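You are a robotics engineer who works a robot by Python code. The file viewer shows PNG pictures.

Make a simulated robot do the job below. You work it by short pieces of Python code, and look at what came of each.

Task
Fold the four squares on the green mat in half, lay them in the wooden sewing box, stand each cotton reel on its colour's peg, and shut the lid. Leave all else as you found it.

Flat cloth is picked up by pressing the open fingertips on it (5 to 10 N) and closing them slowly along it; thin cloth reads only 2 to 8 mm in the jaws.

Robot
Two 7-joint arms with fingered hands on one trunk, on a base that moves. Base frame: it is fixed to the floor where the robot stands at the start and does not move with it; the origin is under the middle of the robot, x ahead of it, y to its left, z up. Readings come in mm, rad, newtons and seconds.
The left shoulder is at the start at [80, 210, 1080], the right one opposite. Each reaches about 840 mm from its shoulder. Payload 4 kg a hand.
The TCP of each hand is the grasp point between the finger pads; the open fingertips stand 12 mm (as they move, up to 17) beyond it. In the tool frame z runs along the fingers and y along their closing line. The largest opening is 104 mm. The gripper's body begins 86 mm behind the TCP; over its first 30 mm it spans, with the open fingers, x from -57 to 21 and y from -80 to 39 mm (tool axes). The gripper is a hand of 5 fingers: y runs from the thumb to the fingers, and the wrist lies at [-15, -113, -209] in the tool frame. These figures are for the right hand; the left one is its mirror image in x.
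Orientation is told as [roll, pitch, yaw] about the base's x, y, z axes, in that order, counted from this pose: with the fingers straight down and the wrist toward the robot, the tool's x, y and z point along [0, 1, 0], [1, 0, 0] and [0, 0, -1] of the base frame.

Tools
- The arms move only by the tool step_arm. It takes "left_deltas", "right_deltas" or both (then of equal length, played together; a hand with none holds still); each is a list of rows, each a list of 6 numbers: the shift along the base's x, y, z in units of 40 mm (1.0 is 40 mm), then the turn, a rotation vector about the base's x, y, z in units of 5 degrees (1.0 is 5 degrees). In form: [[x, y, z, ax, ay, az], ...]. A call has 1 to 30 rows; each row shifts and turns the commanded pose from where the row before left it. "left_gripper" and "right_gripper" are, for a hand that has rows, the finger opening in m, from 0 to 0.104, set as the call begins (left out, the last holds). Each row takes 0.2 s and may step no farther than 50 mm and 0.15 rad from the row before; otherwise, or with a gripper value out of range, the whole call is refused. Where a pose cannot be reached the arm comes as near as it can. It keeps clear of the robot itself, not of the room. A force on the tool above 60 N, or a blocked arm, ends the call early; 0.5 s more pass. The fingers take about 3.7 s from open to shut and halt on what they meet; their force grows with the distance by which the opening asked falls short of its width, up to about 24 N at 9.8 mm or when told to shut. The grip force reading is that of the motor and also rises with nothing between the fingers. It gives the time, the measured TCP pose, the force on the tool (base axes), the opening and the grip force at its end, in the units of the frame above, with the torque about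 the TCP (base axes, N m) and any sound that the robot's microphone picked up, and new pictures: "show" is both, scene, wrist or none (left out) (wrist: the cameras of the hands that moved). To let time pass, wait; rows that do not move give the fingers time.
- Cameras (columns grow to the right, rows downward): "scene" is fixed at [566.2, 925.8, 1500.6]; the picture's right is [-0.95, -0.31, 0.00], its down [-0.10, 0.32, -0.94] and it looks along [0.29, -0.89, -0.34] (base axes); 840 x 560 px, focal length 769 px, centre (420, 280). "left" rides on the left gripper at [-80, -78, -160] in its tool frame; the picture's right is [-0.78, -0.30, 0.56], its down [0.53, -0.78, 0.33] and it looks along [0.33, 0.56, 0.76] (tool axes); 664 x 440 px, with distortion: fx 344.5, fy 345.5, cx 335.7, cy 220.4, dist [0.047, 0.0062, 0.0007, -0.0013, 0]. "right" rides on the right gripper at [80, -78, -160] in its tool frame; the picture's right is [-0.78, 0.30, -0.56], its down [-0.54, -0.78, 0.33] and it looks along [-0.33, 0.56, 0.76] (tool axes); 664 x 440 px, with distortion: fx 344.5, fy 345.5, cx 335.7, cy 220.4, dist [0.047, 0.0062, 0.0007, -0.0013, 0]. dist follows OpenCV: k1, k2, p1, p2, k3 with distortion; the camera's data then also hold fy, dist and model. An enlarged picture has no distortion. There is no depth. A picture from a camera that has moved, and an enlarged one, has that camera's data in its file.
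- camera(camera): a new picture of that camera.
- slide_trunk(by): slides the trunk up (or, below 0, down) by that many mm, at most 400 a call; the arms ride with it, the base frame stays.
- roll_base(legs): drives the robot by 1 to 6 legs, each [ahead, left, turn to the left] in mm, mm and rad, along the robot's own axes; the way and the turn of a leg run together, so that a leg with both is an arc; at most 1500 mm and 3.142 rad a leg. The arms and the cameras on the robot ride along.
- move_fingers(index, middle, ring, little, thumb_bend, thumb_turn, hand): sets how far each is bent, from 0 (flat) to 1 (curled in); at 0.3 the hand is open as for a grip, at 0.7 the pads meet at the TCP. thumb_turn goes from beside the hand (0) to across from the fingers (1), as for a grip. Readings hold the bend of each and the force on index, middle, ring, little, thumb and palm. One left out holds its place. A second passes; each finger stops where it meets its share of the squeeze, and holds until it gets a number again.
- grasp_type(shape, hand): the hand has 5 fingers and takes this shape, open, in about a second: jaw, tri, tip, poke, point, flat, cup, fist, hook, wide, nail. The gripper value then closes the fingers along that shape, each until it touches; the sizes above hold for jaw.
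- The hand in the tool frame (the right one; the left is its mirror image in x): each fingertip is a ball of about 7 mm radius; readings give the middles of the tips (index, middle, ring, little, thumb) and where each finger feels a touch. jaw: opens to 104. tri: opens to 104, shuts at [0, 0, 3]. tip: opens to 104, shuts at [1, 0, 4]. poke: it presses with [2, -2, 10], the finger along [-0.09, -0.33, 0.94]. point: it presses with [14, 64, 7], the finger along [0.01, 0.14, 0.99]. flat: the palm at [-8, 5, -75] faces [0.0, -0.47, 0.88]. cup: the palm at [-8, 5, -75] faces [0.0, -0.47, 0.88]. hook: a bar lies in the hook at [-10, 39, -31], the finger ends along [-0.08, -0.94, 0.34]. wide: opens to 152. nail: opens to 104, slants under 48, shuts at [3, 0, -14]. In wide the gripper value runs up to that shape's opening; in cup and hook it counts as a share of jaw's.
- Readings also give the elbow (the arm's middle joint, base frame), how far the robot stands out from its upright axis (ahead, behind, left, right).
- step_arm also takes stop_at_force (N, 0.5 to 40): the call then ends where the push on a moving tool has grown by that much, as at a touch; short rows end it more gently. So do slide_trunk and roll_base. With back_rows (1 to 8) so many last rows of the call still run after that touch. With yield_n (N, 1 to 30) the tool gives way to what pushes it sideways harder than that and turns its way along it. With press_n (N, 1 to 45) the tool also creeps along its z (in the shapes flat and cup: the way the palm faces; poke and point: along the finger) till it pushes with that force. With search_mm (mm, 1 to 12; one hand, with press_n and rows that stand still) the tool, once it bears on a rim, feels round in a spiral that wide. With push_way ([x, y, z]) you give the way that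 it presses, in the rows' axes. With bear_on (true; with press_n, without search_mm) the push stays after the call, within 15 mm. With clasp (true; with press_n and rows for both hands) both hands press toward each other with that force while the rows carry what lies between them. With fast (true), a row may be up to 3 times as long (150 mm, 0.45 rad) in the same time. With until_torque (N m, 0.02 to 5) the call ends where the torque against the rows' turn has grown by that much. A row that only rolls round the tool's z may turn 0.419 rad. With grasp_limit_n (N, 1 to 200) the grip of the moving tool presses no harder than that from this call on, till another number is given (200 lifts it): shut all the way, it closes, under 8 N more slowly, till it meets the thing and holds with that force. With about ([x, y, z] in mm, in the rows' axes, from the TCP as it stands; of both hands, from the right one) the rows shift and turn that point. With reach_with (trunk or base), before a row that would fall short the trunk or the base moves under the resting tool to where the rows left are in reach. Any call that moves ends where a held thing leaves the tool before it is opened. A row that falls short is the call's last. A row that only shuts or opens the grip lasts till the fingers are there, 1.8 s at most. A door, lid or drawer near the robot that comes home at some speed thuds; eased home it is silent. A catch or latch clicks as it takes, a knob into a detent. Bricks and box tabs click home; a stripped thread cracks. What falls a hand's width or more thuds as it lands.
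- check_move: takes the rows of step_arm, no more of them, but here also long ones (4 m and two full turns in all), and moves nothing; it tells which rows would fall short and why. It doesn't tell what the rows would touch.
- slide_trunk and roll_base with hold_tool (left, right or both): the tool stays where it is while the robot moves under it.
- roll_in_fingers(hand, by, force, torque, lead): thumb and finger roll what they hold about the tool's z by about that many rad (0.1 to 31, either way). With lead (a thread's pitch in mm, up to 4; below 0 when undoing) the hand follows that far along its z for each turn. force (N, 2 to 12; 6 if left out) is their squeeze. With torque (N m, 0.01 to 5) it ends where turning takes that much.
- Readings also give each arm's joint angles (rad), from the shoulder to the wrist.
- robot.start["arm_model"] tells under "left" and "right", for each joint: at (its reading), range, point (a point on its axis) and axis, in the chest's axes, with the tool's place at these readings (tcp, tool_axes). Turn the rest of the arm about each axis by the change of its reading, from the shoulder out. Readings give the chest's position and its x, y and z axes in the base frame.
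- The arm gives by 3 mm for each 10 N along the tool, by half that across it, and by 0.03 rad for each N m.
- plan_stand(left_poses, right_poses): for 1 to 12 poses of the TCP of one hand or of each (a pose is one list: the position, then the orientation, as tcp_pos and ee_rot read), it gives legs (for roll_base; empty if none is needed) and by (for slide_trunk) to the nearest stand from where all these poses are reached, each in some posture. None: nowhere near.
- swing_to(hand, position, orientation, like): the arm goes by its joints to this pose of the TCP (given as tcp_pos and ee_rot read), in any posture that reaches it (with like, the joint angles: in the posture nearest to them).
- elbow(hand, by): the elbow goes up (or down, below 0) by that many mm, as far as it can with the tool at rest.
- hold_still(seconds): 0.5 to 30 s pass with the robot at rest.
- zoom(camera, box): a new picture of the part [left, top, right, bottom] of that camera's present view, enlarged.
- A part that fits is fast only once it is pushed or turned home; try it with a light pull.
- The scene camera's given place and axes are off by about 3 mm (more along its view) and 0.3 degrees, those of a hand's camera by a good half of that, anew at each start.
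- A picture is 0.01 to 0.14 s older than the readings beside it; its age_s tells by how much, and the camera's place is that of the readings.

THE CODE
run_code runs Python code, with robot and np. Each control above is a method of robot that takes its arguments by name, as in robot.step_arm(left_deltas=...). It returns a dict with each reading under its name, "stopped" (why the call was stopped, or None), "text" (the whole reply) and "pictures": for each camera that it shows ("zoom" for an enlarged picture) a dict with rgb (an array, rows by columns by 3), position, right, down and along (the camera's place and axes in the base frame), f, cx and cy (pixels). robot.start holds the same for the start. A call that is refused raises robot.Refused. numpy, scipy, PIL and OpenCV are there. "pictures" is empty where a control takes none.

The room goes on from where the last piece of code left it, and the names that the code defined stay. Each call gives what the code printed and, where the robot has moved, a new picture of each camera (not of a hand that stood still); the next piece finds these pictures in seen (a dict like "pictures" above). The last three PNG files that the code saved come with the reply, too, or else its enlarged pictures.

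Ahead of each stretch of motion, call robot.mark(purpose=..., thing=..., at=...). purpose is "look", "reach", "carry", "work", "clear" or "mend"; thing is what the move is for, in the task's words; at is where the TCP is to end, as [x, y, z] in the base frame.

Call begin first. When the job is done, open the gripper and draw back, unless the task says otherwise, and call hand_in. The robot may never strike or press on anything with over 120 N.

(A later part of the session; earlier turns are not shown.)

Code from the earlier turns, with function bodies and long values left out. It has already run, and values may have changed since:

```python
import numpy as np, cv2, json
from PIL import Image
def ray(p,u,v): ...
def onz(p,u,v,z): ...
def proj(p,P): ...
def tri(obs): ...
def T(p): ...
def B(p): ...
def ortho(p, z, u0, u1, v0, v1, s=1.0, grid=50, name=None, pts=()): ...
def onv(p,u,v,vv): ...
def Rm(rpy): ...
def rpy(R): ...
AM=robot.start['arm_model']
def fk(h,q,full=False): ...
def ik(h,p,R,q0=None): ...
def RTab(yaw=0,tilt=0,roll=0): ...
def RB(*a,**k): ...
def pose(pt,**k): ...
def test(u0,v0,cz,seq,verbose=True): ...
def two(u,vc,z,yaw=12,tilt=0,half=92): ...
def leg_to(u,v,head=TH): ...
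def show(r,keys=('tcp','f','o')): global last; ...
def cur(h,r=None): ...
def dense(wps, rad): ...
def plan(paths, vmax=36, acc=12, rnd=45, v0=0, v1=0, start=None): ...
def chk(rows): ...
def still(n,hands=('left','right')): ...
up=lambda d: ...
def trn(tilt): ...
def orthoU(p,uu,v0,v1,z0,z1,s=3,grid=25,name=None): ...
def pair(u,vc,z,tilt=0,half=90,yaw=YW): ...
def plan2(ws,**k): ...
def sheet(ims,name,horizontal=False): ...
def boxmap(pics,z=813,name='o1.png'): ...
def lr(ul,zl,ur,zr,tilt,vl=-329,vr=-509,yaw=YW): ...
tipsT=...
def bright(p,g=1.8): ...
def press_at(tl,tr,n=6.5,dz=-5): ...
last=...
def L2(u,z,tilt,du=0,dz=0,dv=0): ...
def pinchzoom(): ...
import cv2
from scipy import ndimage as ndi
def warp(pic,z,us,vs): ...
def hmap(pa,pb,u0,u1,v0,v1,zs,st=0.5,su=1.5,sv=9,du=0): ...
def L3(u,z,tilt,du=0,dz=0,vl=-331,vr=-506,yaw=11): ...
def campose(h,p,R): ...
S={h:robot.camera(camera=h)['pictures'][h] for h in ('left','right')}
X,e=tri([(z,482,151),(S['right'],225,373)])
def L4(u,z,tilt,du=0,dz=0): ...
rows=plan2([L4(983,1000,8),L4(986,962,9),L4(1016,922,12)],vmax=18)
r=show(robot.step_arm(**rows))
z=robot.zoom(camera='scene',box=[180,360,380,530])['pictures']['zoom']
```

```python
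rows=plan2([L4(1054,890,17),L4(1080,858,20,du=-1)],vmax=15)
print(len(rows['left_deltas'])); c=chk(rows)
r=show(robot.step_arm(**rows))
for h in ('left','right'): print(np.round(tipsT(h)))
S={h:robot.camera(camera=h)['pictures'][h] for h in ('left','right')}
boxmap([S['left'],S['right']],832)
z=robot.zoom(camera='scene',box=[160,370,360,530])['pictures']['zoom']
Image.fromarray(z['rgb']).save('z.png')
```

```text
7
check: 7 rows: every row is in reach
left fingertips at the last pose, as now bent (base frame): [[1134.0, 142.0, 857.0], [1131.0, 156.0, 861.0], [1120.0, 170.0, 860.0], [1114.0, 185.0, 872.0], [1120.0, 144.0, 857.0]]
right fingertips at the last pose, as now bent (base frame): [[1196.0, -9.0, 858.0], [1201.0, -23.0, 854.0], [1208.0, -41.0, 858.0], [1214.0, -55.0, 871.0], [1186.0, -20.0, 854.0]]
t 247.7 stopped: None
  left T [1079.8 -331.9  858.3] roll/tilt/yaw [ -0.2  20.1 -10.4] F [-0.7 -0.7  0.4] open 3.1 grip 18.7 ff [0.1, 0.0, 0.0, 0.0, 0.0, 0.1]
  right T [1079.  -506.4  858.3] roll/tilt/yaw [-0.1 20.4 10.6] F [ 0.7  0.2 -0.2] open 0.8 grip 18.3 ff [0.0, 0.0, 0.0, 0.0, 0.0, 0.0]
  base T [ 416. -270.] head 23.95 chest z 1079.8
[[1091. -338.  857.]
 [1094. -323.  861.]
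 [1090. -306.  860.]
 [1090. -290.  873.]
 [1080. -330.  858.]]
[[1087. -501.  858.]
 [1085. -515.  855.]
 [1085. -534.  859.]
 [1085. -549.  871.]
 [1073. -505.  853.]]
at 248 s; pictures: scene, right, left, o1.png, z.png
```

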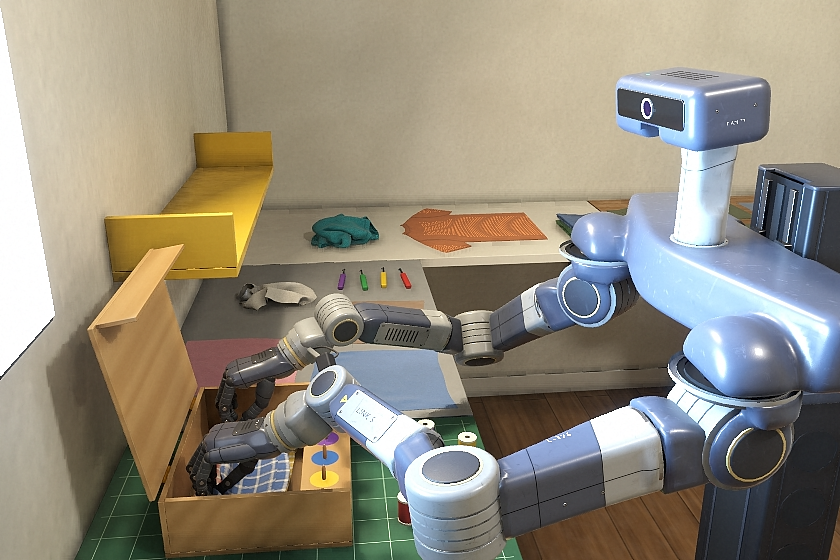

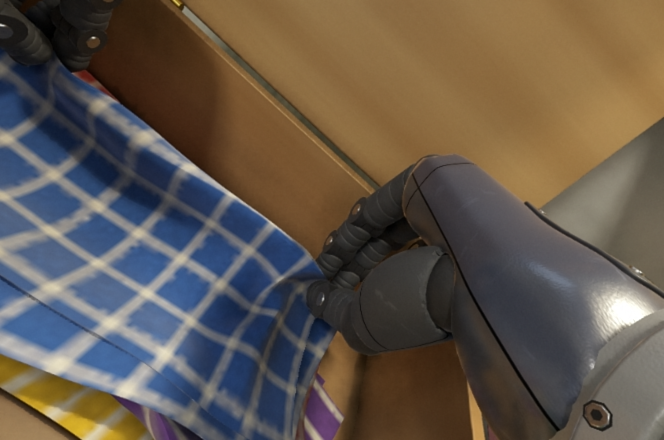

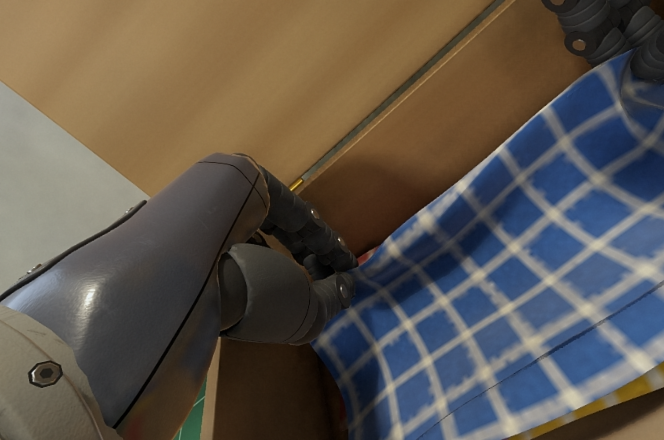

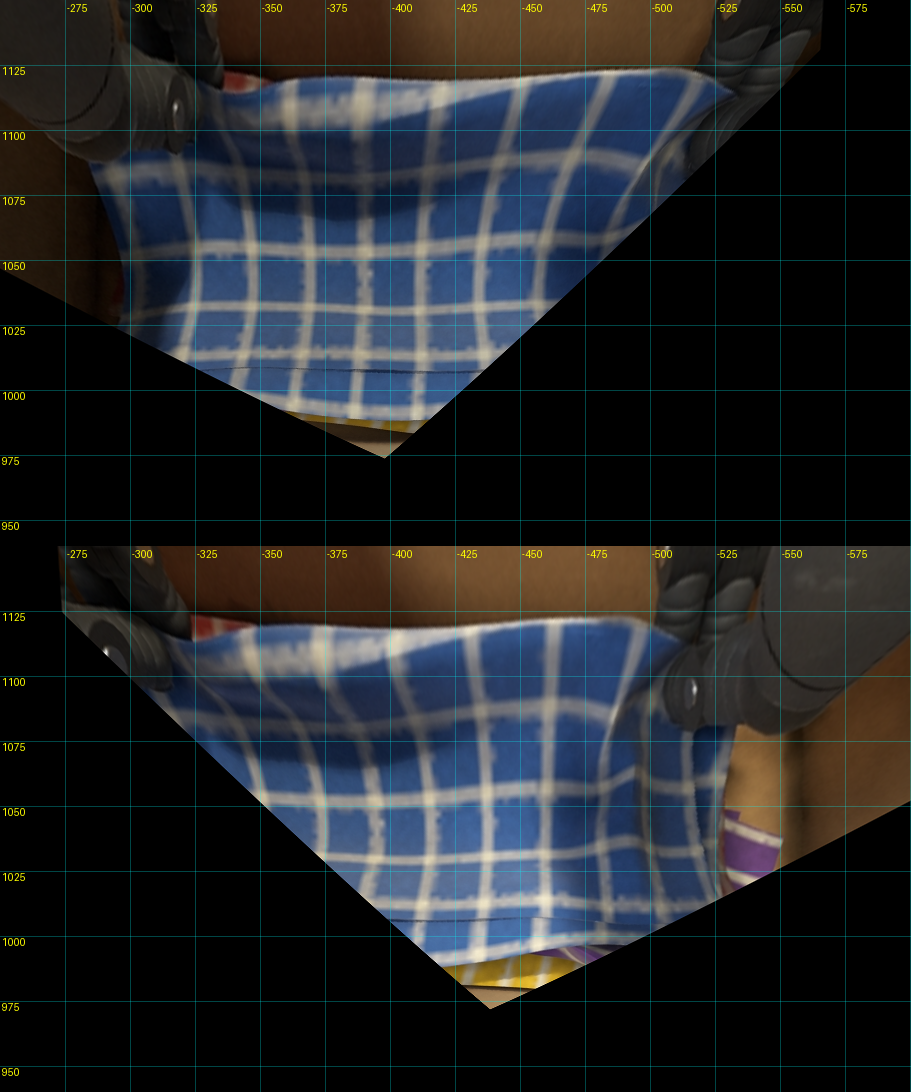

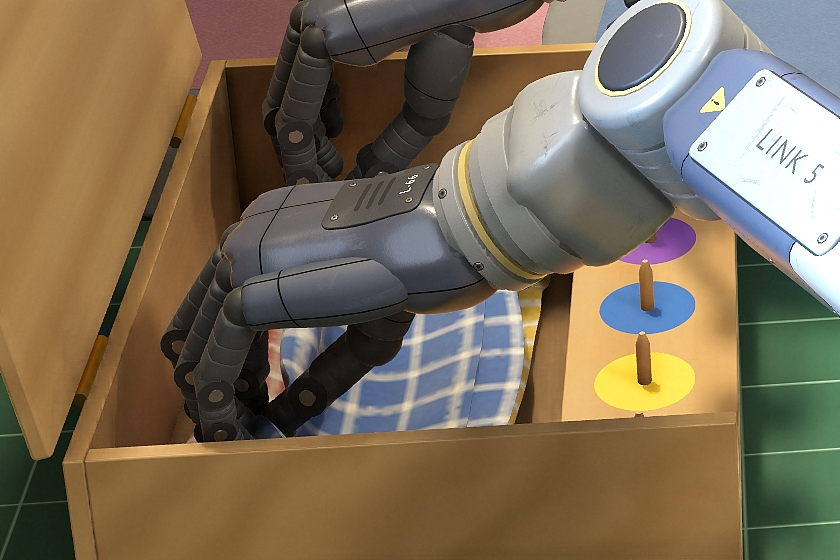

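```python
robot.mark(purpose='clear',thing='blue square',at=B([1045,-325,968]).tolist())
d=[up([2,0,-4]),up([1.5,0,-3]),up([1,0,0]),[0]*6,[0]*6]
r=show(robot.step_arm(left_deltas=d,right_deltas=d,left_gripper=0.026,right_gripper=0.026,show='wrist'))
for h in ('left','right'): print(np.round(tipsT(h)))
pinchzoom()
```

```text
t 248.8 stopped: None
  left T [1084.7 -331.9  851.2] roll/tilt/yaw [ -0.2  20.1 -10.4] F [-0.6  0.5  0.4] open 23.5 grip 0.3 ff [0.0, 0.0, 0.0, 0.1, 0.1, 0.0]
  right T [1084.  -506.5  851.2] roll/tilt/yaw [-0.1 20.4 10.6] F [-0.7  1.1 -1.3] open 27.7 grip 0.1 ff [0.0, 0.0, 0.0, 0.0, 0.0, 0.0]
  base T [ 416. -270.] head 23.95 chest z 1079.8
[[1103. -341.  854.]
 [1106. -324.  854.]
 [1108. -308.  857.]
 [1109. -292.  870.]
 [1066. -329.  840.]]
[[1103. -498.  854.]
 [1106. -514.  855.]
 [1107. -530.  858.]
 [1110. -546.  870.]
 [1065. -510.  841.]]
at 249 s; pictures: scene, right, left, z.png
```

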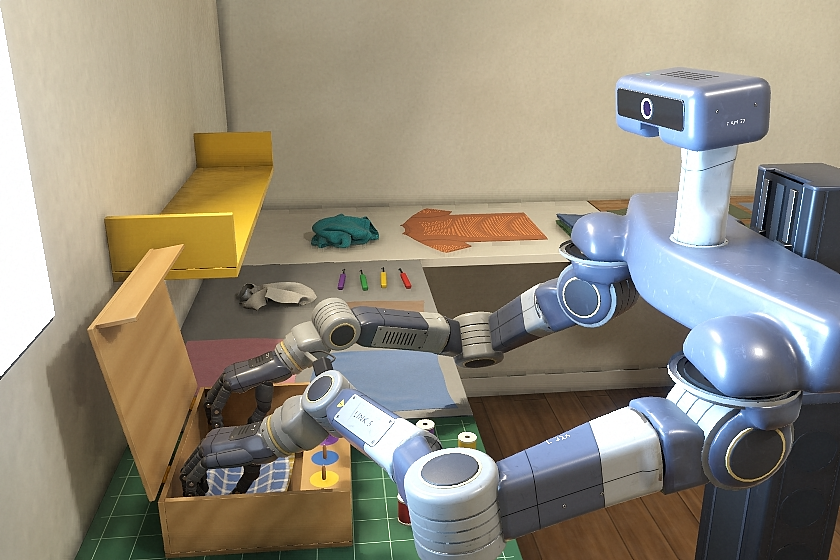

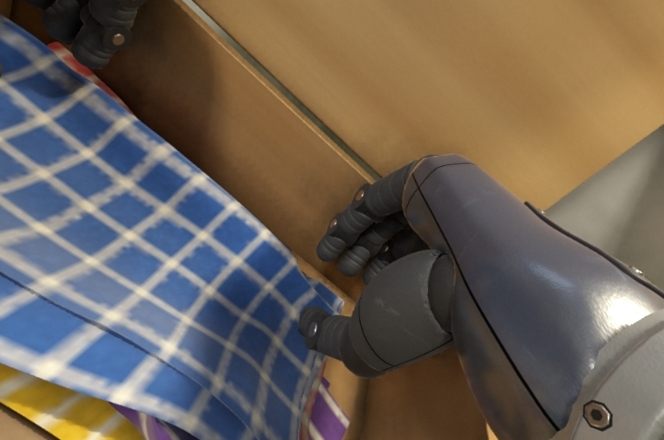

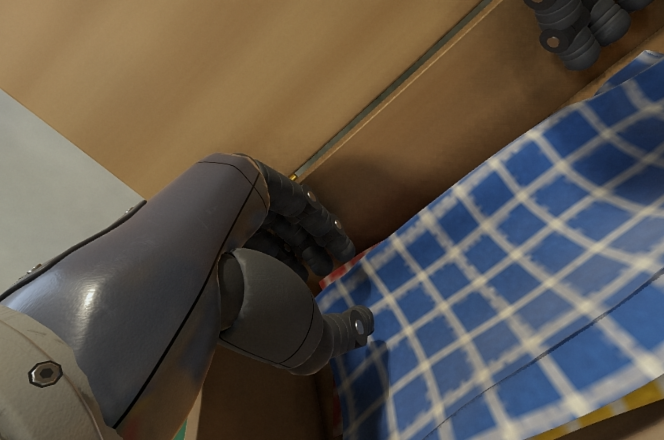

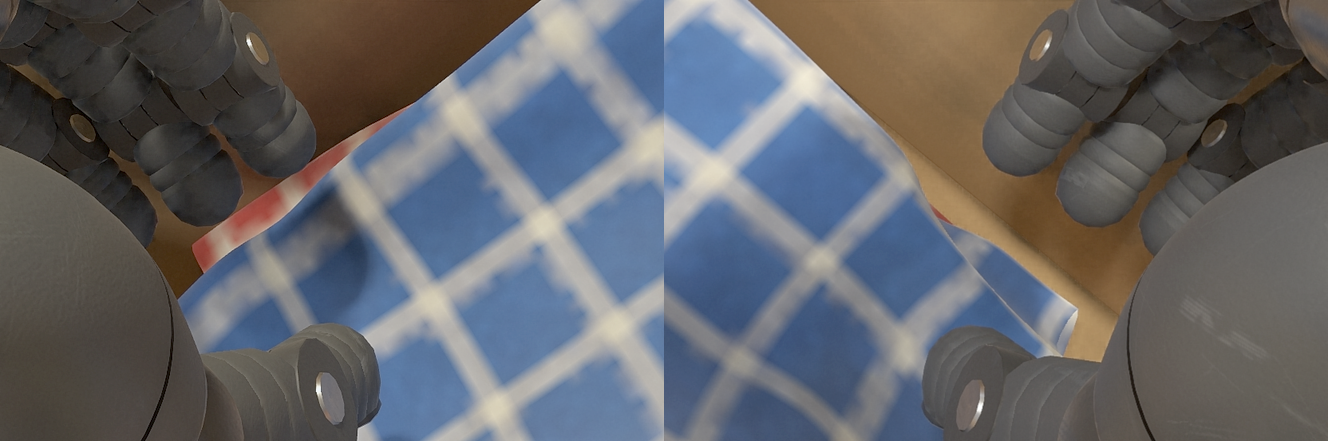

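```python
REELS={'red':(814.2,-309.7),'white':(733,-257.1),'blue':(753.4,-396.6),'yellow':(704.7,-455.8),'purple':(767.4,-502.5)}
PEGV={'red':-310,'yellow':-365.7,'blue':-421.1,'purple':-476.3,'white':-531.8}
np.set_printoptions(precision=2,suppress=True,linewidth=200)
rg=np.array(AM['right']['range'])
def sweep(u0,v0,cz,yawr=20,yawp=20,verb=False):
    q=np.array(last['right_joint angles']); out=[]
    for c in ('red','yellow','blue','purple','white'):
        for p,yw in (([*REELS[c],832],yawr),([*REELS[c],930],yawr),([932,PEGV[c],925],yawp),([932,PEGV[c],876],yawp)):
            q,e=ik('right',np.array(p)-[u0+5,v0,cz],RTab(yaw=yw),q)
            pts=fk('right',q,True)[2]+[u0+5,v0,cz]
            m=np.minimum(q-rg[:,0],rg[:,1]-q)
            out.append((e,m.min(),m.argmin(),pts[3],np.linalg.norm(pts[5]-pts[1])))
            if verb: print(c,p,'e %.1f'%e,q,np.round(pts[3]),'r %.0f'%out[-1][4])
    print((u0,v0,cz),'err %.1f'%max(o[0] for o in out),'margin %.2f j%d'%min((o[1],o[2]) for o in out),'elbow zmin %.0f'%min(o[3][2] for o in out),'reach %.0f..%.0f'%(min(o[4] for o in out),max(o[4] for o in out)))
for u0 in (416,330,270,200):
    for v0 in (-270,-170):
        for cz in (1080,1180):
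            sweep(u0,v0,cz)
```

```text
(416, -270, 1080) err 13.7 margin 0.01 j3 elbow zmin 856 reach 135..357
(416, -270, 1180) err 13.2 margin 0.01 j3 elbow zmin 935 reach 135..365
(416, -170, 1080) err 3.9 margin 0.01 j5 elbow zmin 789 reach 156..394
(416, -170, 1180) err 0.0 margin 0.01 j0 elbow zmin 983 reach 157..402
(330, -270, 1080) err 0.0 margin 0.22 j5 elbow zmin 915 reach 198..438
(330, -270, 1180) err 0.0 margin 0.23 j3 elbow zmin 954 reach 198..445
(330, -170, 1080) err 0.0 margin 0.16 j0 elbow zmin 907 reach 234..469
(330, -170, 1180) err 0.0 margin 0.09 j5 elbow zmin 880 reach 234..476
(270, -270, 1080) err 0.0 margin 0.30 j5 elbow zmin 908 reach 256..496
(270, -270, 1180) err 0.0 margin 0.22 j5 elbow zmin 880 reach 256..502
(270, -170, 1080) err 0.0 margin 0.35 j5 elbow zmin 902 reach 285..523
(270, -170, 1180) err 0.0 margin 0.29 j0 elbow zmin 977 reach 285..529
(200, -270, 1080) err 0.0 margin 0.38 j5 elbow zmin 908 reach 325..564
(200, -270, 1180) err 0.0 margin 0.49 j3 elbow zmin 969 reach 325..569
(200, -170, 1080) err 0.0 margin 0.25 j3 elbow zmin 907 reach 348..588
(200, -170, 1180) err 0.0 margin 0.16 j3 elbow zmin 948 reach 349..593
at 249 s; pictures: none, as the robot has not moved
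```

```python
robot.mark(purpose='clear',thing='blue square',at=B([950,-318,960]).tolist())
wl=[([1079,-332,875],RTab(yaw=-10.5,tilt=20)),([1055,-322,965],RTab(yaw=-10.5,tilt=12)),([790,0,990],RTab(yaw=-10,tilt=5))]
wr=[([1078,-507,875],RTab(yaw=10.5,tilt=20)),([1055,-503,960],RTab(yaw=10.5,tilt=12)),([950,-318,955],RTab(yaw=18,tilt=0))]
rows=plan({'left':wl,'right':wr},vmax=36)
print(len(rows['left_deltas'])); c=chk(rows)
print(np.round(np.linalg.norm(plan.pts['left']-plan.pts['right'],axis=1)))
r=show(robot.step_arm(**rows))
S={h:robot.camera(camera=h)['pictures'][h] for h in ('scene','right')}
RP1=S['right']
z=robot.zoom(camera='scene',box=[170,390,360,520])['pictures']['zoom']
Image.fromarray(z['rgb']).save('z.png')
```

```text
18
check: 18 rows: every row is in reach
left fingertips at the last pose, as now bent (base frame): [[741.0, 324.0, 988.0], [737.0, 341.0, 988.0], [732.0, 356.0, 992.0], [729.0, 372.0, 1004.0], [700.0, 320.0, 985.0]]
right fingertips at the last pose, as now bent (base frame): [[1007.0, 118.0, 951.0], [1019.0, 106.0, 952.0], [1030.0, 94.0, 955.0], [1043.0, 84.0, 967.0], [981.0, 86.0, 952.0]]
[175. 175. 175. 177. 180. 188. 200. 213. 226. 240. 254. 269. 284. 300. 315. 331. 345. 354. 358.]
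t 253.5 stopped: None
  left T [789.6   0.9 989.9] roll/tilt/yaw [-0.1  4.9 -9.9] F [ 0.8  0.5 -0.9] open 23.5 grip 0.1 ff [0.0, 0.1, 0.1, 0.0, 0.0, 0.0]
  right T [ 949.7 -318.7  954.9] roll/tilt/yaw [ 0.3 -0.  17.8] F [0.4 1.9 2.2] open 28.0 grip 0.1 ff [0.1, 0.1, 0.0, 0.1, 0.1, 0.0]
  base T [ 416. -270.] head 23.95 chest z 1079.0
at 254 s; pictures: scene, right, left, z.png
```

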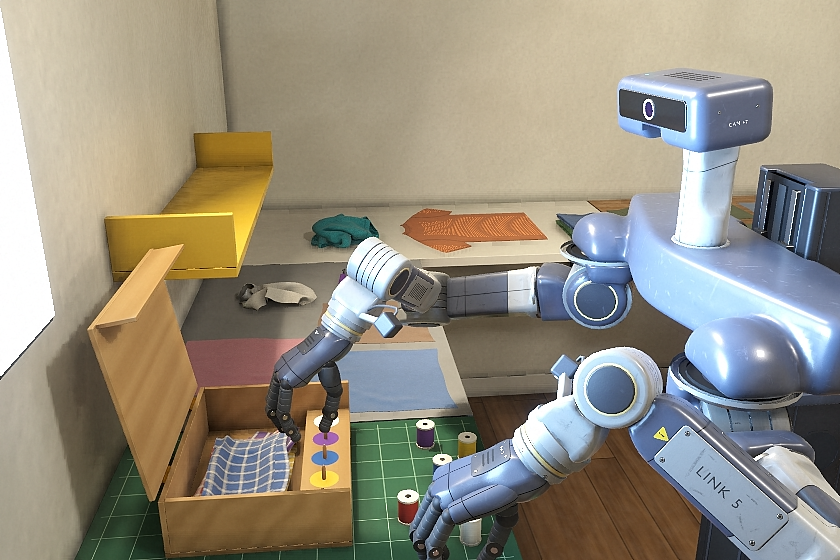

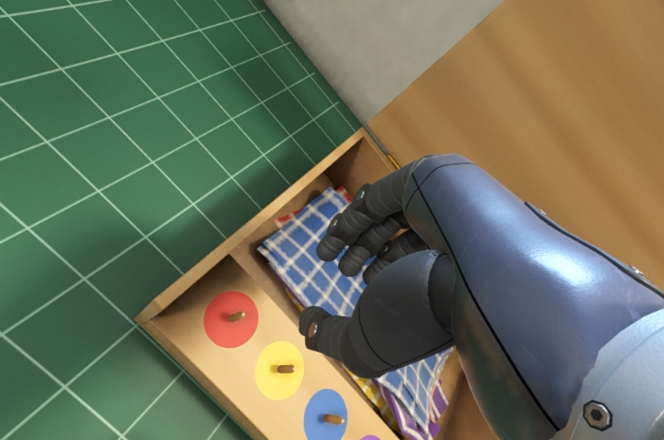

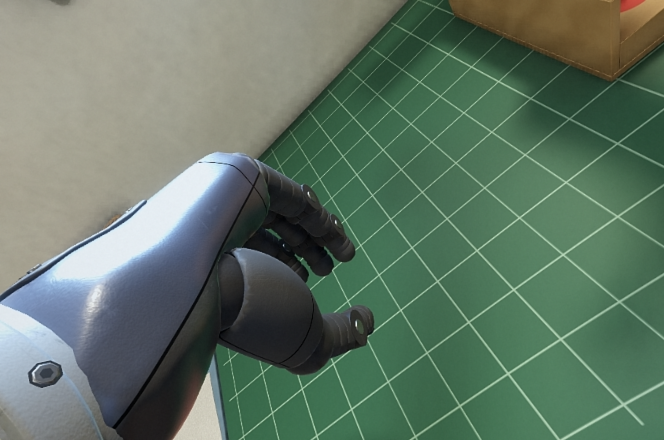

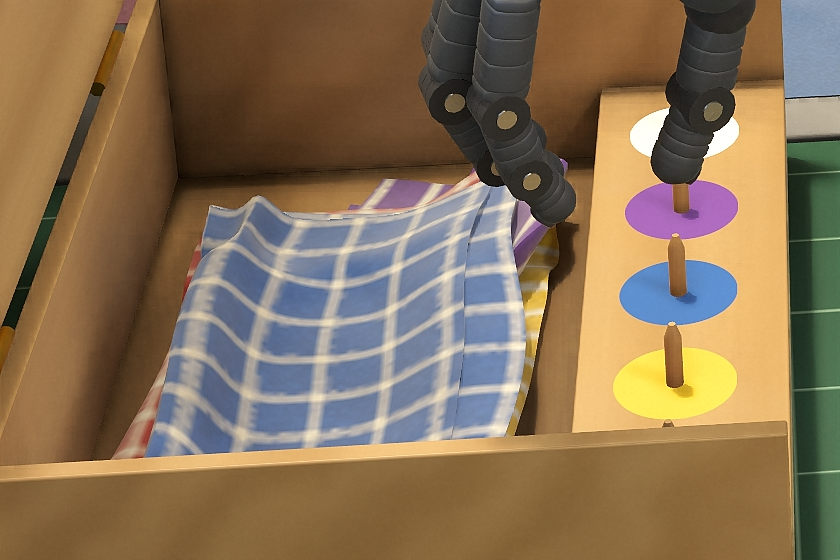

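```python
zr=robot.zoom(camera='right',box=[190,280,370,440])['pictures']['zoom']
zs=robot.zoom(camera='scene',box=[260,400,400,500])['pictures']['zoom']
def circ(pic,z,u,v,rad=19,rr=(14,24),plot=None):
    # fit a circle to the strongest radial colour edge on plane z
    c=np.array([u,v],float)
    for it in range(4):
        th=np.linspace(0,2*np.pi,120,endpoint=False); rs=np.arange(rr[0],rr[1],0.1)
        P=np.stack([c[0]+np.outer(np.cos(th),rs),c[1]+np.outer(np.sin(th),rs),np.full((120,len(rs)),z)],-1)
        q=proj(pic,B(P.reshape(-1,3))).reshape(120,len(rs),2).astype(np.float32)
        im=cv2.remap(pic['rgb'].astype(np.float32),q[...,0],q[...,1],cv2.INTER_LINEAR)
        ok=((q[...,0]>1)&(q[...,0]<pic['rgb'].shape[1]-2)&(q[...,1]>1)&(q[...,1]<pic['rgb'].shape[0]-2)).all(1)
        g=np.linalg.norm(ndi.gaussian_filter1d(im,4,axis=1,order=1),axis=2)
        r=rs[g.argmax(1)]
        A=np.stack([np.cos(th),np.sin(th),np.ones(120)],1); w=ok.copy()
        best=None
        rng=np.random.default_rng(0); idx=np.where(ok)[0]
        for k in range(200):
            s=rng.choice(idx,3,replace=False)
            try: x=np.linalg.solve(A[s],r[s])
            except: continue
            n=(abs(A@x-r)<0.35)&ok
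            if best is None or n.sum()>best.sum(): best=n
        x=np.linalg.lstsq(A[best],r[best],rcond=None)[0]
        c=c+x[:2]
    return c,x[2],int(best.sum())
for c in ('red','yellow','blue'): print('hand',c,circ(zr,845,932,PEGV[c]))
for c in ('yellow','blue','purple','white'): print('scene',c,circ(zs,845,932,PEGV[c]))
sheet([ortho(zr,845,890,975,-450,-270,s=5,grid=10),ortho(zs,845,890,975,-565,-330,s=5,grid=10)],'o1.png')
```

```text
hand red (array([ 934.33, -308.95]), np.float64(20.735833333333304), 120)
hand yellow (array([ 933.63, -364.15]), np.float64(20.77166666666664), 120)
hand blue (array([ 932.96, -419.28]), np.float64(20.668839186025913), 82)
scene yellow (array([ 933.6 , -365.45]), np.float64(21.053397613404545), 109)
scene blue (array([ 932.93, -421.57]), np.float64(21.00002039335523), 115)
scene purple (array([ 932.26, -477.68]), np.float64(21.012825135734165), 106)
scene white (array([ 931.63, -533.78]), np.float64(21.023848011771804), 53)
at 254 s; pictures: o1.png
```

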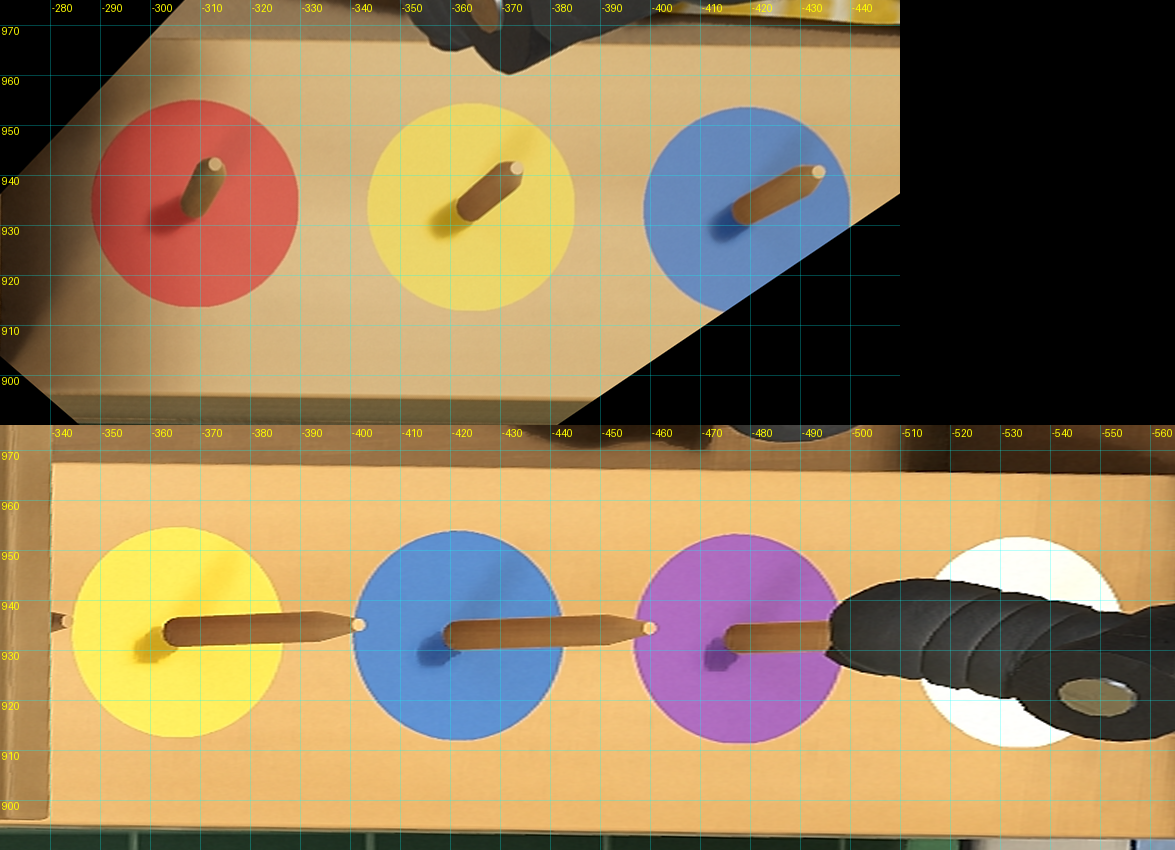

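```python
PEG={'red':(935.0,-309.5),'yellow':(934.3,-365.5),'blue':(933.6,-421.4),'purple':(932.9,-477.4),'white':(932.2,-533.4)}
robot.mark(purpose='reach',thing='red cotton reel',at=B([814,-310,832]).tolist())
lg=leg_to(280,-270); print(lg)
r=show(robot.roll_base(legs=[lg]))
r=show(robot.grasp_type(shape='tri',hand='right'))
print(r['right_fingertips'],r['right_opening'])
S={h:robot.camera(camera=h)['pictures'][h] for h in ('scene','right')}
zs=robot.zoom(camera='scene',box=[370,405,520,555])['pictures']['zoom']
Image.fromarray(zs['rgb']).save('z.png')
```

```text
[-136.03826765145416, -0.3863432310426112, 0.006115008234622132]
t 255.4 stopped: None
  left T [654.3   1.9 989.8] roll/tilt/yaw [-0.1  4.9 -9.6] F [ 0.7 -0.4 -0.3] open 23.5 grip 0.1 ff [0.0, 0.1, 0.0, 0.0, 0.0, 0.0]
  right T [ 815.6 -316.5  955.2] roll/tilt/yaw [ 0.3 -0.2 18.1] F [ 0.2 -0.7  0.5] open 28.0 grip 0.0 ff [0.0, 0.0, 0.0, 0.0, 0.1, 0.1]
  base T [ 282.5 -269.2] head 24.52 chest z 1079.0
t 256.3 stopped: None
  left T [653.9   2.  990. ] roll/tilt/yaw [-0.1  4.9 -9.6] F [ 0.6 -0.2 -0.2] open 23.5 grip 0.0 ff [0.1, 0.0, 0.1, 0.1, 0.0, 0.0]
  right T [ 815.3 -316.3  955.2] roll/tilt/yaw [ 0.3 -0.2 18.1] F [ 0.6 -0.5  0.6] open 93.2 grip 0.0 ff [0.0, 0.0, 0.0, 0.1, 0.0, 0.0]
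  base T [ 282.5 -269.1] head 24.52 chest z 1079.0
[[9.1, 58.1, 2.7], [-9.1, 57.0, 3.7], [-24.9, -7.1, -52.9], [-35.4, -8.7, -56.5], [-0.3, -58.2, 1.7]] 93.2
at 257 s; pictures: scene, right, left, z.png
```

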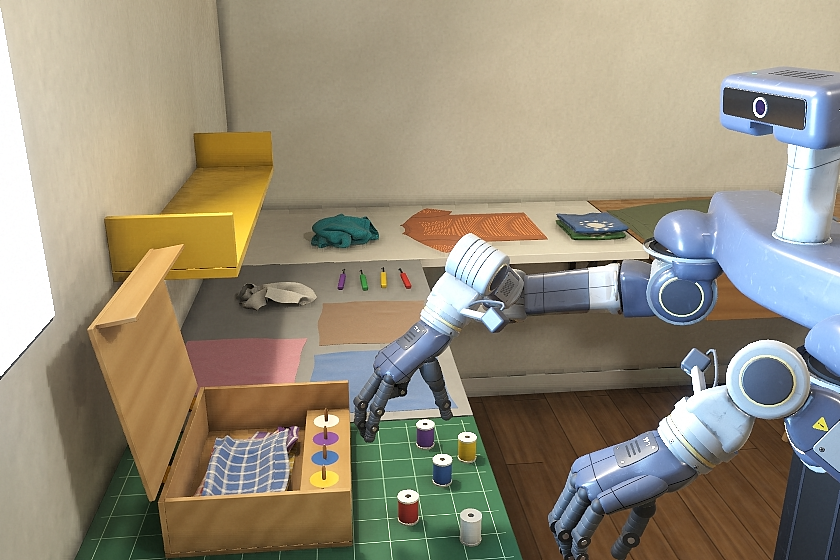

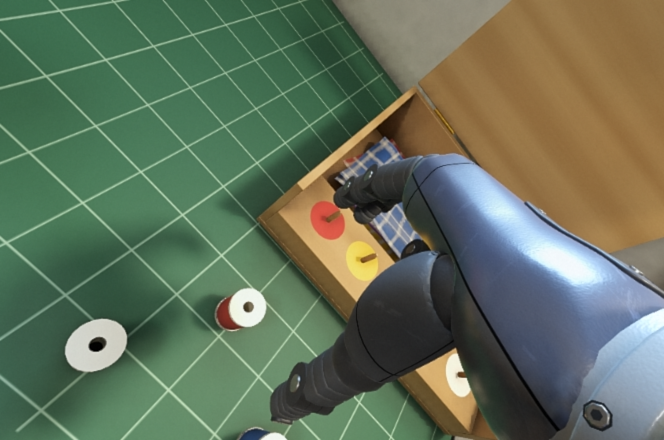

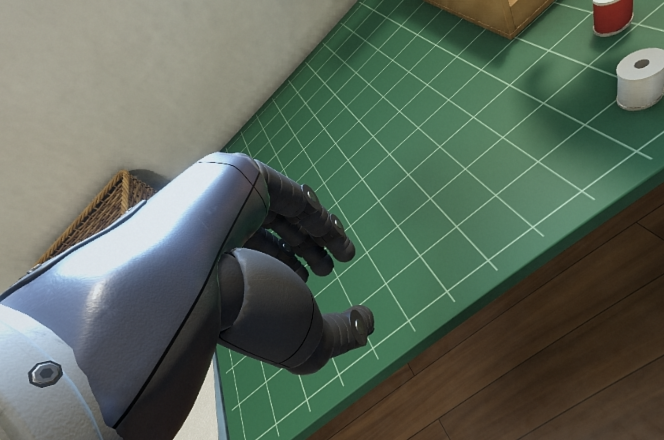

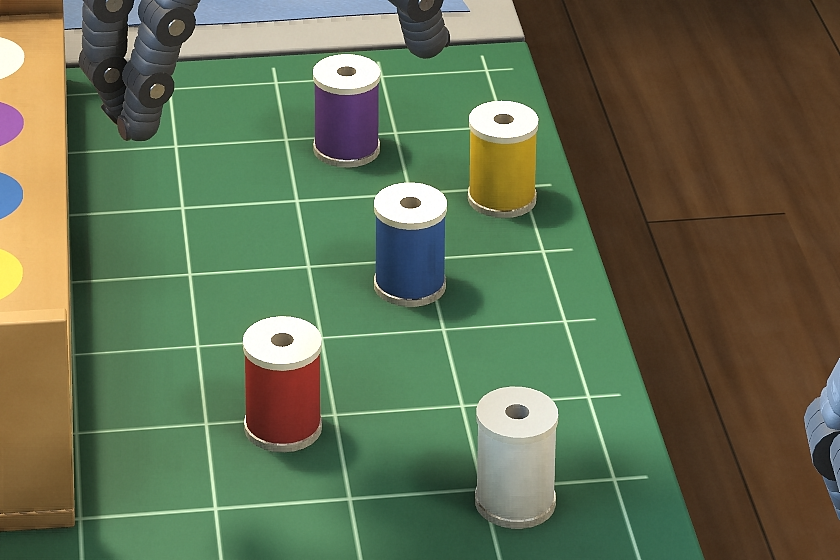

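```python
zr=robot.zoom(camera='right',box=[50,250,290,410])['pictures']['zoom']
for c in ('red','white'):
    for zz in (842,845):
        print(c,zz,'hand hole',circ(zr,zz,*REELS[c],rr=(1.5,8)),'rim',circ(zr,zz,*REELS[c],rr=(11,18)))
for c in REELS: print(c,'scene hole',circ(zs,845,*REELS[c],rr=(1.5,8)),'rim',circ(zs,845,*REELS[c],rr=(11,18)))
for c in ('red','white'):
    a=circ(zr,843,*REELS[c],rr=(1.5,8))[0]; b=circ(zs,845,*REELS[c],rr=(1.5,8))[0]
    X,e=tri([(zr,*proj(zr,B([*a,843]))[0]),(zs,*proj(zs,B([*b,845]))[0])]); print(c,T(X),e)
```

```text
red 842 hand hole (array([ 815.27, -310.25]), np.float64(4.353333333333336), 120) rim (array([ 815.13, -310.13]), np.float64(15.026573893766843), 100)
red 845 hand hole (array([ 814.19, -309.74]), np.float64(4.307500000000002), 120) rim (array([ 814.09, -309.67]), np.float64(14.833886125456646), 99)
white 842 hand hole (array([ 734.01, -257.4 ]), np.float64(4.308333333333335), 120) rim (array([ 733.97, -257.44]), np.float64(14.976666666666652), 120)
white 845 hand hole (array([ 733.81, -257.48]), np.float64(4.284166666666668), 120) rim (array([ 733.79, -257.52]), np.float64(14.813333333333318), 120)
red scene hole (array([ 815.02, -310.61]), np.float64(4.334166666666668), 120) rim (array([ 814.96, -310.58]), np.float64(15.063245886324061), 102)
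white scene hole (array([ 733.63, -257.78]), np.float64(4.375000000000002), 120) rim (array([ 733.61, -257.73]), np.float64(14.992781926182952), 112)
blue scene hole (array([ 753.96, -398.34]), np.float64(4.327500000000002), 120) rim (array([ 753.96, -398.33]), np.float64(15.06368128089989), 110)
yellow scene hole (array([ 705.21, -458.52]), np.float64(4.309166666666667), 120) rim (array([ 705.21, -458.5 ]), np.float64(15.084623643653362), 116)
purple scene hole (array([ 768.14, -505.69]), np.float64(4.273333333333334), 120) rim (array([ 768.03, -505.69]), np.float64(15.14964208211089), 101)
red [ 814.63 -309.89  845.15] [0.5, 0.5]
white [ 733.75 -257.46  845.19] [0.1, 0.1]
at 259 s; pictures: 390_zoom.png
```

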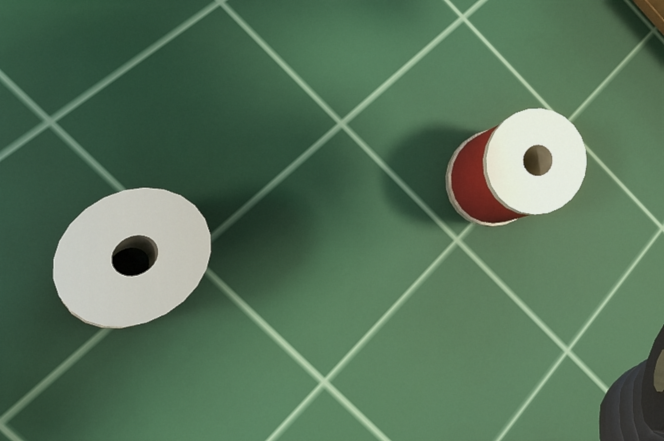

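```python
REELS={'red':(814.8,-310.0),'white':(733.7,-257.5),'blue':(754.0,-397.6),'yellow':(705.2,-457.5),'purple':(768.0,-504.6)}
RY=RTab(yaw=18); ydir=RY[:,1]
def grip_pt(c,z=832,R=RY): return np.array([*REELS[c],z])-1.0*R[:,1]
g=grip_pt('red')
robot.mark(purpose='reach',thing='red cotton reel',at=B(g).tolist())
rows=plan({'right':[(g+[0,0,50],RY),(g,RY)]},vmax=22,acc=9)
print(len(rows['right_deltas']))
r=show(robot.step_arm(**rows,right_gripper=0.046))
print(cur('right')[0]-g, np.round(tipsT('right'),1))
zr=robot.zoom(camera='right',box=[230,190,410,380])['pictures']['zoom']
print(circ(zr,843,*REELS['red'],rr=(1.5,8)),circ(zr,843,*REELS['red'],rr=(11,18)))
```

```text
8
t 261.0 stopped: None
  left T [654.    2.1 990. ] roll/tilt/yaw [-0.1  4.9 -9.6] F [ 0.5 -0.  -0.3] open 23.5 grip 0.0 ff [0.0, 0.0, 0.0, 0.1, 0.0, 0.0]
  right T [ 813.6 -310.3  831.8] roll/tilt/yaw [ 0.1  0.1 18.1] F [-0.3  0.3 -1.5] open 45.9 grip 0.1 ff [0.0, 0.1, 0.1, 0.1, 0.1, 0.0]
  base T [ 282.5 -269.1] head 24.52 chest z 1079.4
[-0.26  0.01 -0.2 ] [[ 838.8 -292.4  827.6]
 [ 845.3 -309.5  828.3]
 [ 814.9 -335.5  886.6]
 [ 817.1 -347.6  894.1]
 [ 784.3 -319.5  828.1]]
(array([ 813.96, -309.59]), np.float64(4.315), 120) (array([ 812.93, -309.53]), np.float64(15.541646262068003), 76)
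at 261 s; pictures: scene, right, 392_zoom.png
```

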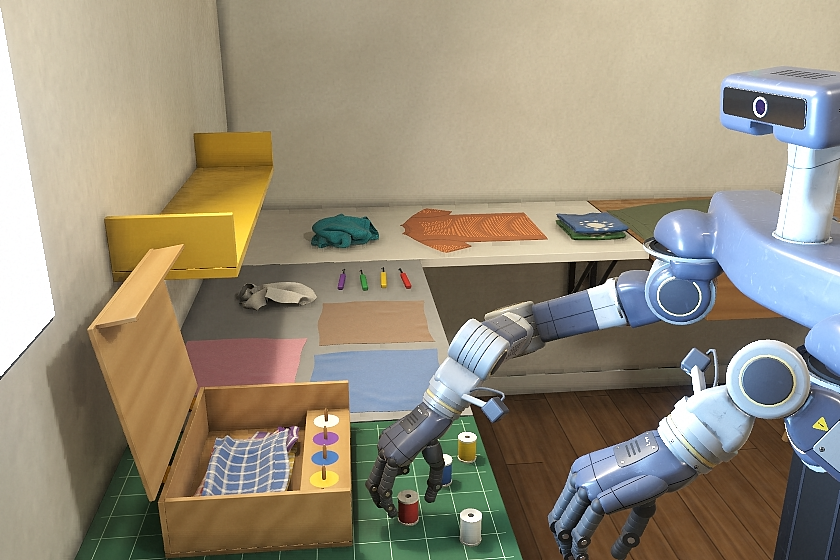

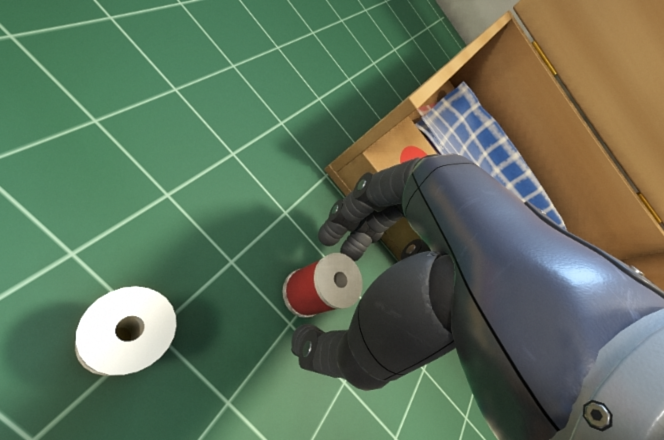

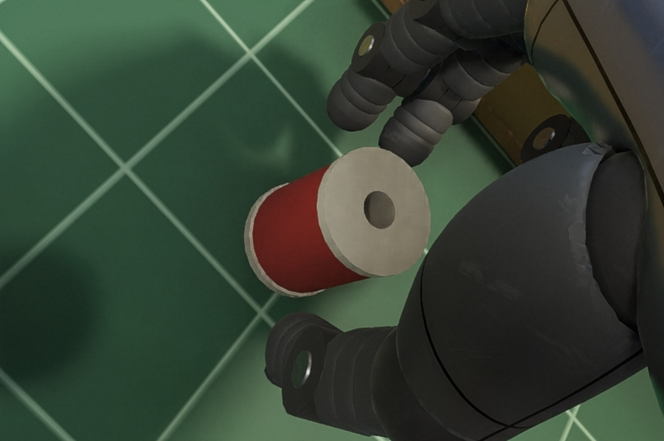

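```python
ZB=[260,220,380,330]
ZR0=robot.zoom(camera='right',box=ZB)['pictures']['zoom']
r=show(robot.step_arm(right_deltas=[[0]*6],right_gripper=0.018,grasp_limit_n=10))
print(r['right_fingertips'])
zr=robot.zoom(camera='right',box=ZB)['pictures']['zoom']
print(circ(ZR0,843,*REELS['red'],rr=(1.5,8)),circ(zr,843,*REELS['red'],rr=(1.5,8)))
zs=robot.zoom(camera='scene',box=[370,460,460,540])['pictures']['zoom']
sheet([Image.fromarray(ZR0['rgb']),Image.fromarray(zr['rgb'])],'z.png',True); Image.fromarray(zs['rgb']).save('s.png')
```

```text
t 262.1 stopped: None
  left T [653.9   2.  990. ] roll/tilt/yaw [-0.1  4.9 -9.6] F [ 0.5 -0.1 -0.2] open 23.5 grip 0.2 ff [0.0, 0.1, 0.1, 0.1, 0.0, 0.0]
  right T [ 813.5 -310.4  832.1] roll/tilt/yaw [ 0.   0.1 18.1] F [-0.5  0.2 -1.3] open 25.5 grip 7.2 ff [3.0, 4.4, 0.0, 0.0, 7.1, 0.1]
  base T [ 282.5 -269.1] head 24.52 chest z 1079.3
[[6.9, 19.0, 4.3], [-9.3, 19.7, 3.5], [-24.9, -6.8, -59.9], [-34.9, -7.3, -66.3], [1.2, -17.6, 1.8]]
(array([ 813.96, -309.6 ]), np.float64(4.327500000000001), 120) (array([ 814.38, -309.44]), np.float64(4.349166666666666), 120)
at 262 s; pictures: scene, right, z.png, s.png
```

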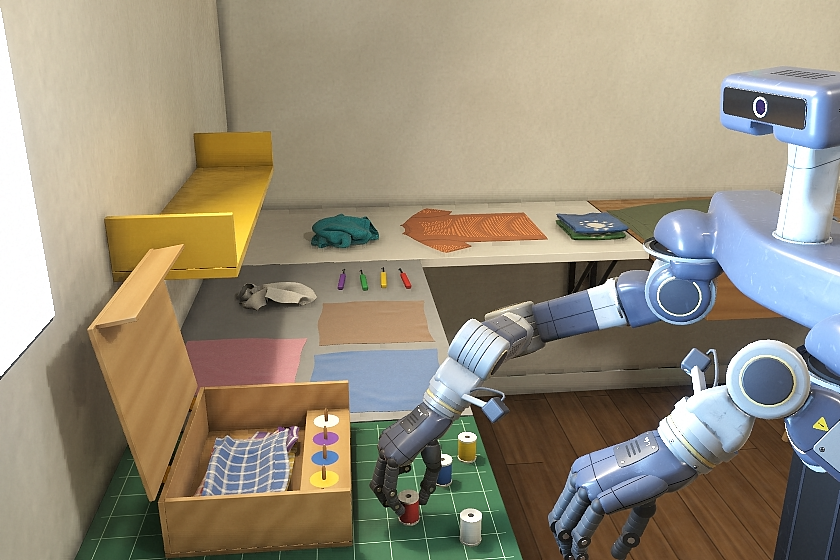

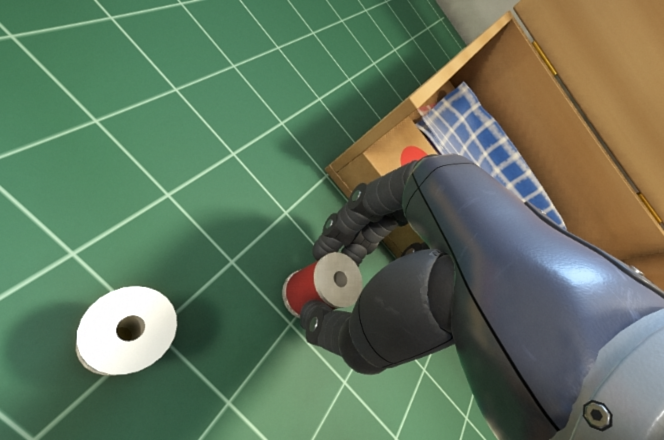

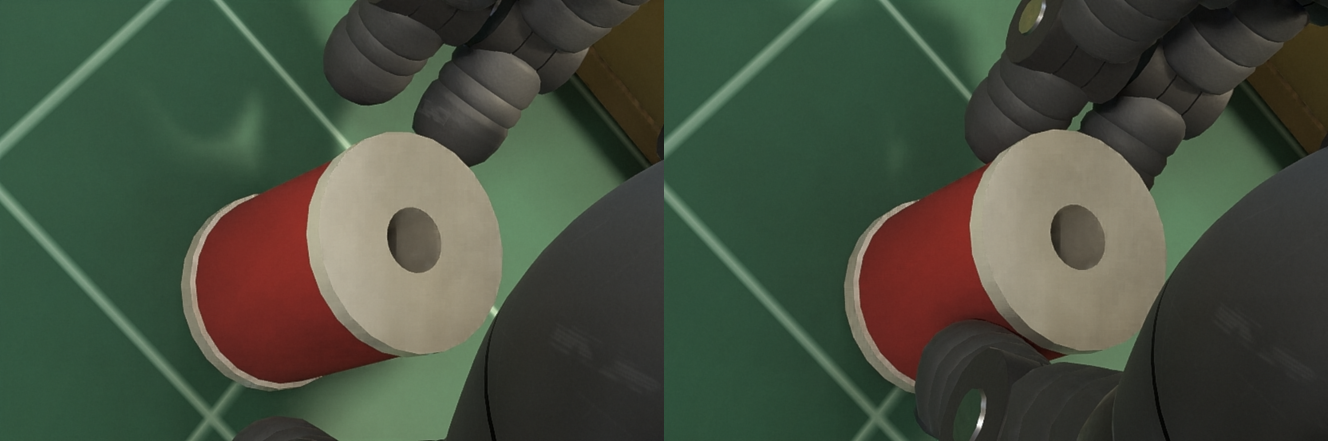

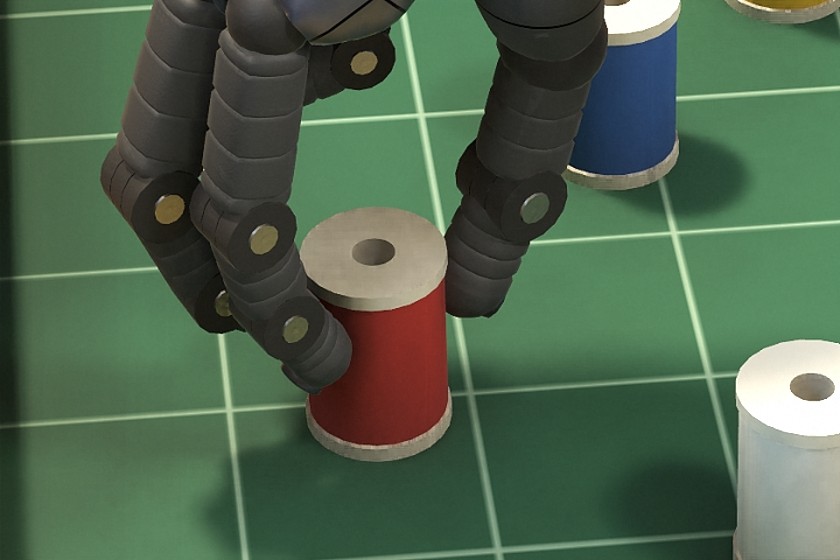

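```python
def inhand(c):
    zr=robot.zoom(camera='right',box=ZB)['pictures']['zoom']; p,R=cur('right')
    h=circ(zr,p[2]+11,p[0]+1,p[1]+1,rr=(1.5,8))
    return h[0]-p[:2],h[1],zr
def carry(c,off,R=RY,zt=901):
    p,_=cur('right'); t=np.array([PEG[c][0]-off[0],PEG[c][1]-off[1],zt])
    robot.mark(purpose='carry',thing=c+' cotton reel',at=B([t[0],t[1],872]).tolist())
    rows=plan({'right':[([p[0]+4,p[1],915],R),([t[0]-8,t[1],922],R),(t,R)]},vmax=30,acc=10,rnd=35)
    P=plan.pts['right']; print(np.round(P[::2]).tolist())
    return show(robot.step_arm(**rows))
def align(c):
    off,rad,zr=inhand(c); p,R=cur('right')
    zd=robot.zoom(camera='right',box=[215,225,375,365])['pictures']['zoom']
    d=circ(zd,842,*PEG[c],rr=(18,24))
    print('in hand',off,round(rad,2),'reel',p[:2]+off,'disc',d,'reel-disc',p[:2]+off-d[0])
    q=proj(S['scene'],B([*PEG[c],875]))[0]
    zs=robot.zoom(camera='scene',box=[int(q[0]-60),int(q[1]-45),int(q[0]+60),int(q[1]+35)])['pictures']['zoom']
    sheet([Image.fromarray(zr['rgb']),Image.fromarray(zd['rgb'])],'z.png',True); Image.fromarray(zs['rgb']).save('s.png')
    return off,d,zs,zd
off,rad,_=inhand('red'); print(off,rad)
r=carry('red',off)
off,d,zs,zd=align('red')
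```

```text
[0.76 0.98] 4.344166666666668
[[814.0, -310.0, 832.0], [815.0, -310.0, 853.0], [822.0, -310.0, 902.0], [871.0, -310.0, 918.0], [920.0, -310.0, 916.0], [934.0, -310.0, 901.0]]
t 264.5 stopped: None
  left T [654.    2.1 989.9] roll/tilt/yaw [-0.1  4.9 -9.6] F [ 0.6 -0.4  0. ] open 23.5 grip 0.1 ff [0.1, 0.0, 0.0, 0.0, 0.1, 0.1]
  right T [ 935.2 -310.7  901.1] roll/tilt/yaw [ 0.  -0.  18.1] F [-1.2  1.9 -0.1] open 26.3 grip 7.5 ff [1.6, 3.4, 0.0, 0.0, 5.2, 0.0]
  base T [ 282.5 -269.1] head 24.52 chest z 1079.7
in hand [0.15 0.23] 4.35 reel [ 935.36 -310.45] disc (array([ 935.14, -309.02]), np.float64(20.93534641160366), 87) reel-disc [ 0.22 -1.42]
at 265 s; pictures: scene, right, z.png, s.png
```

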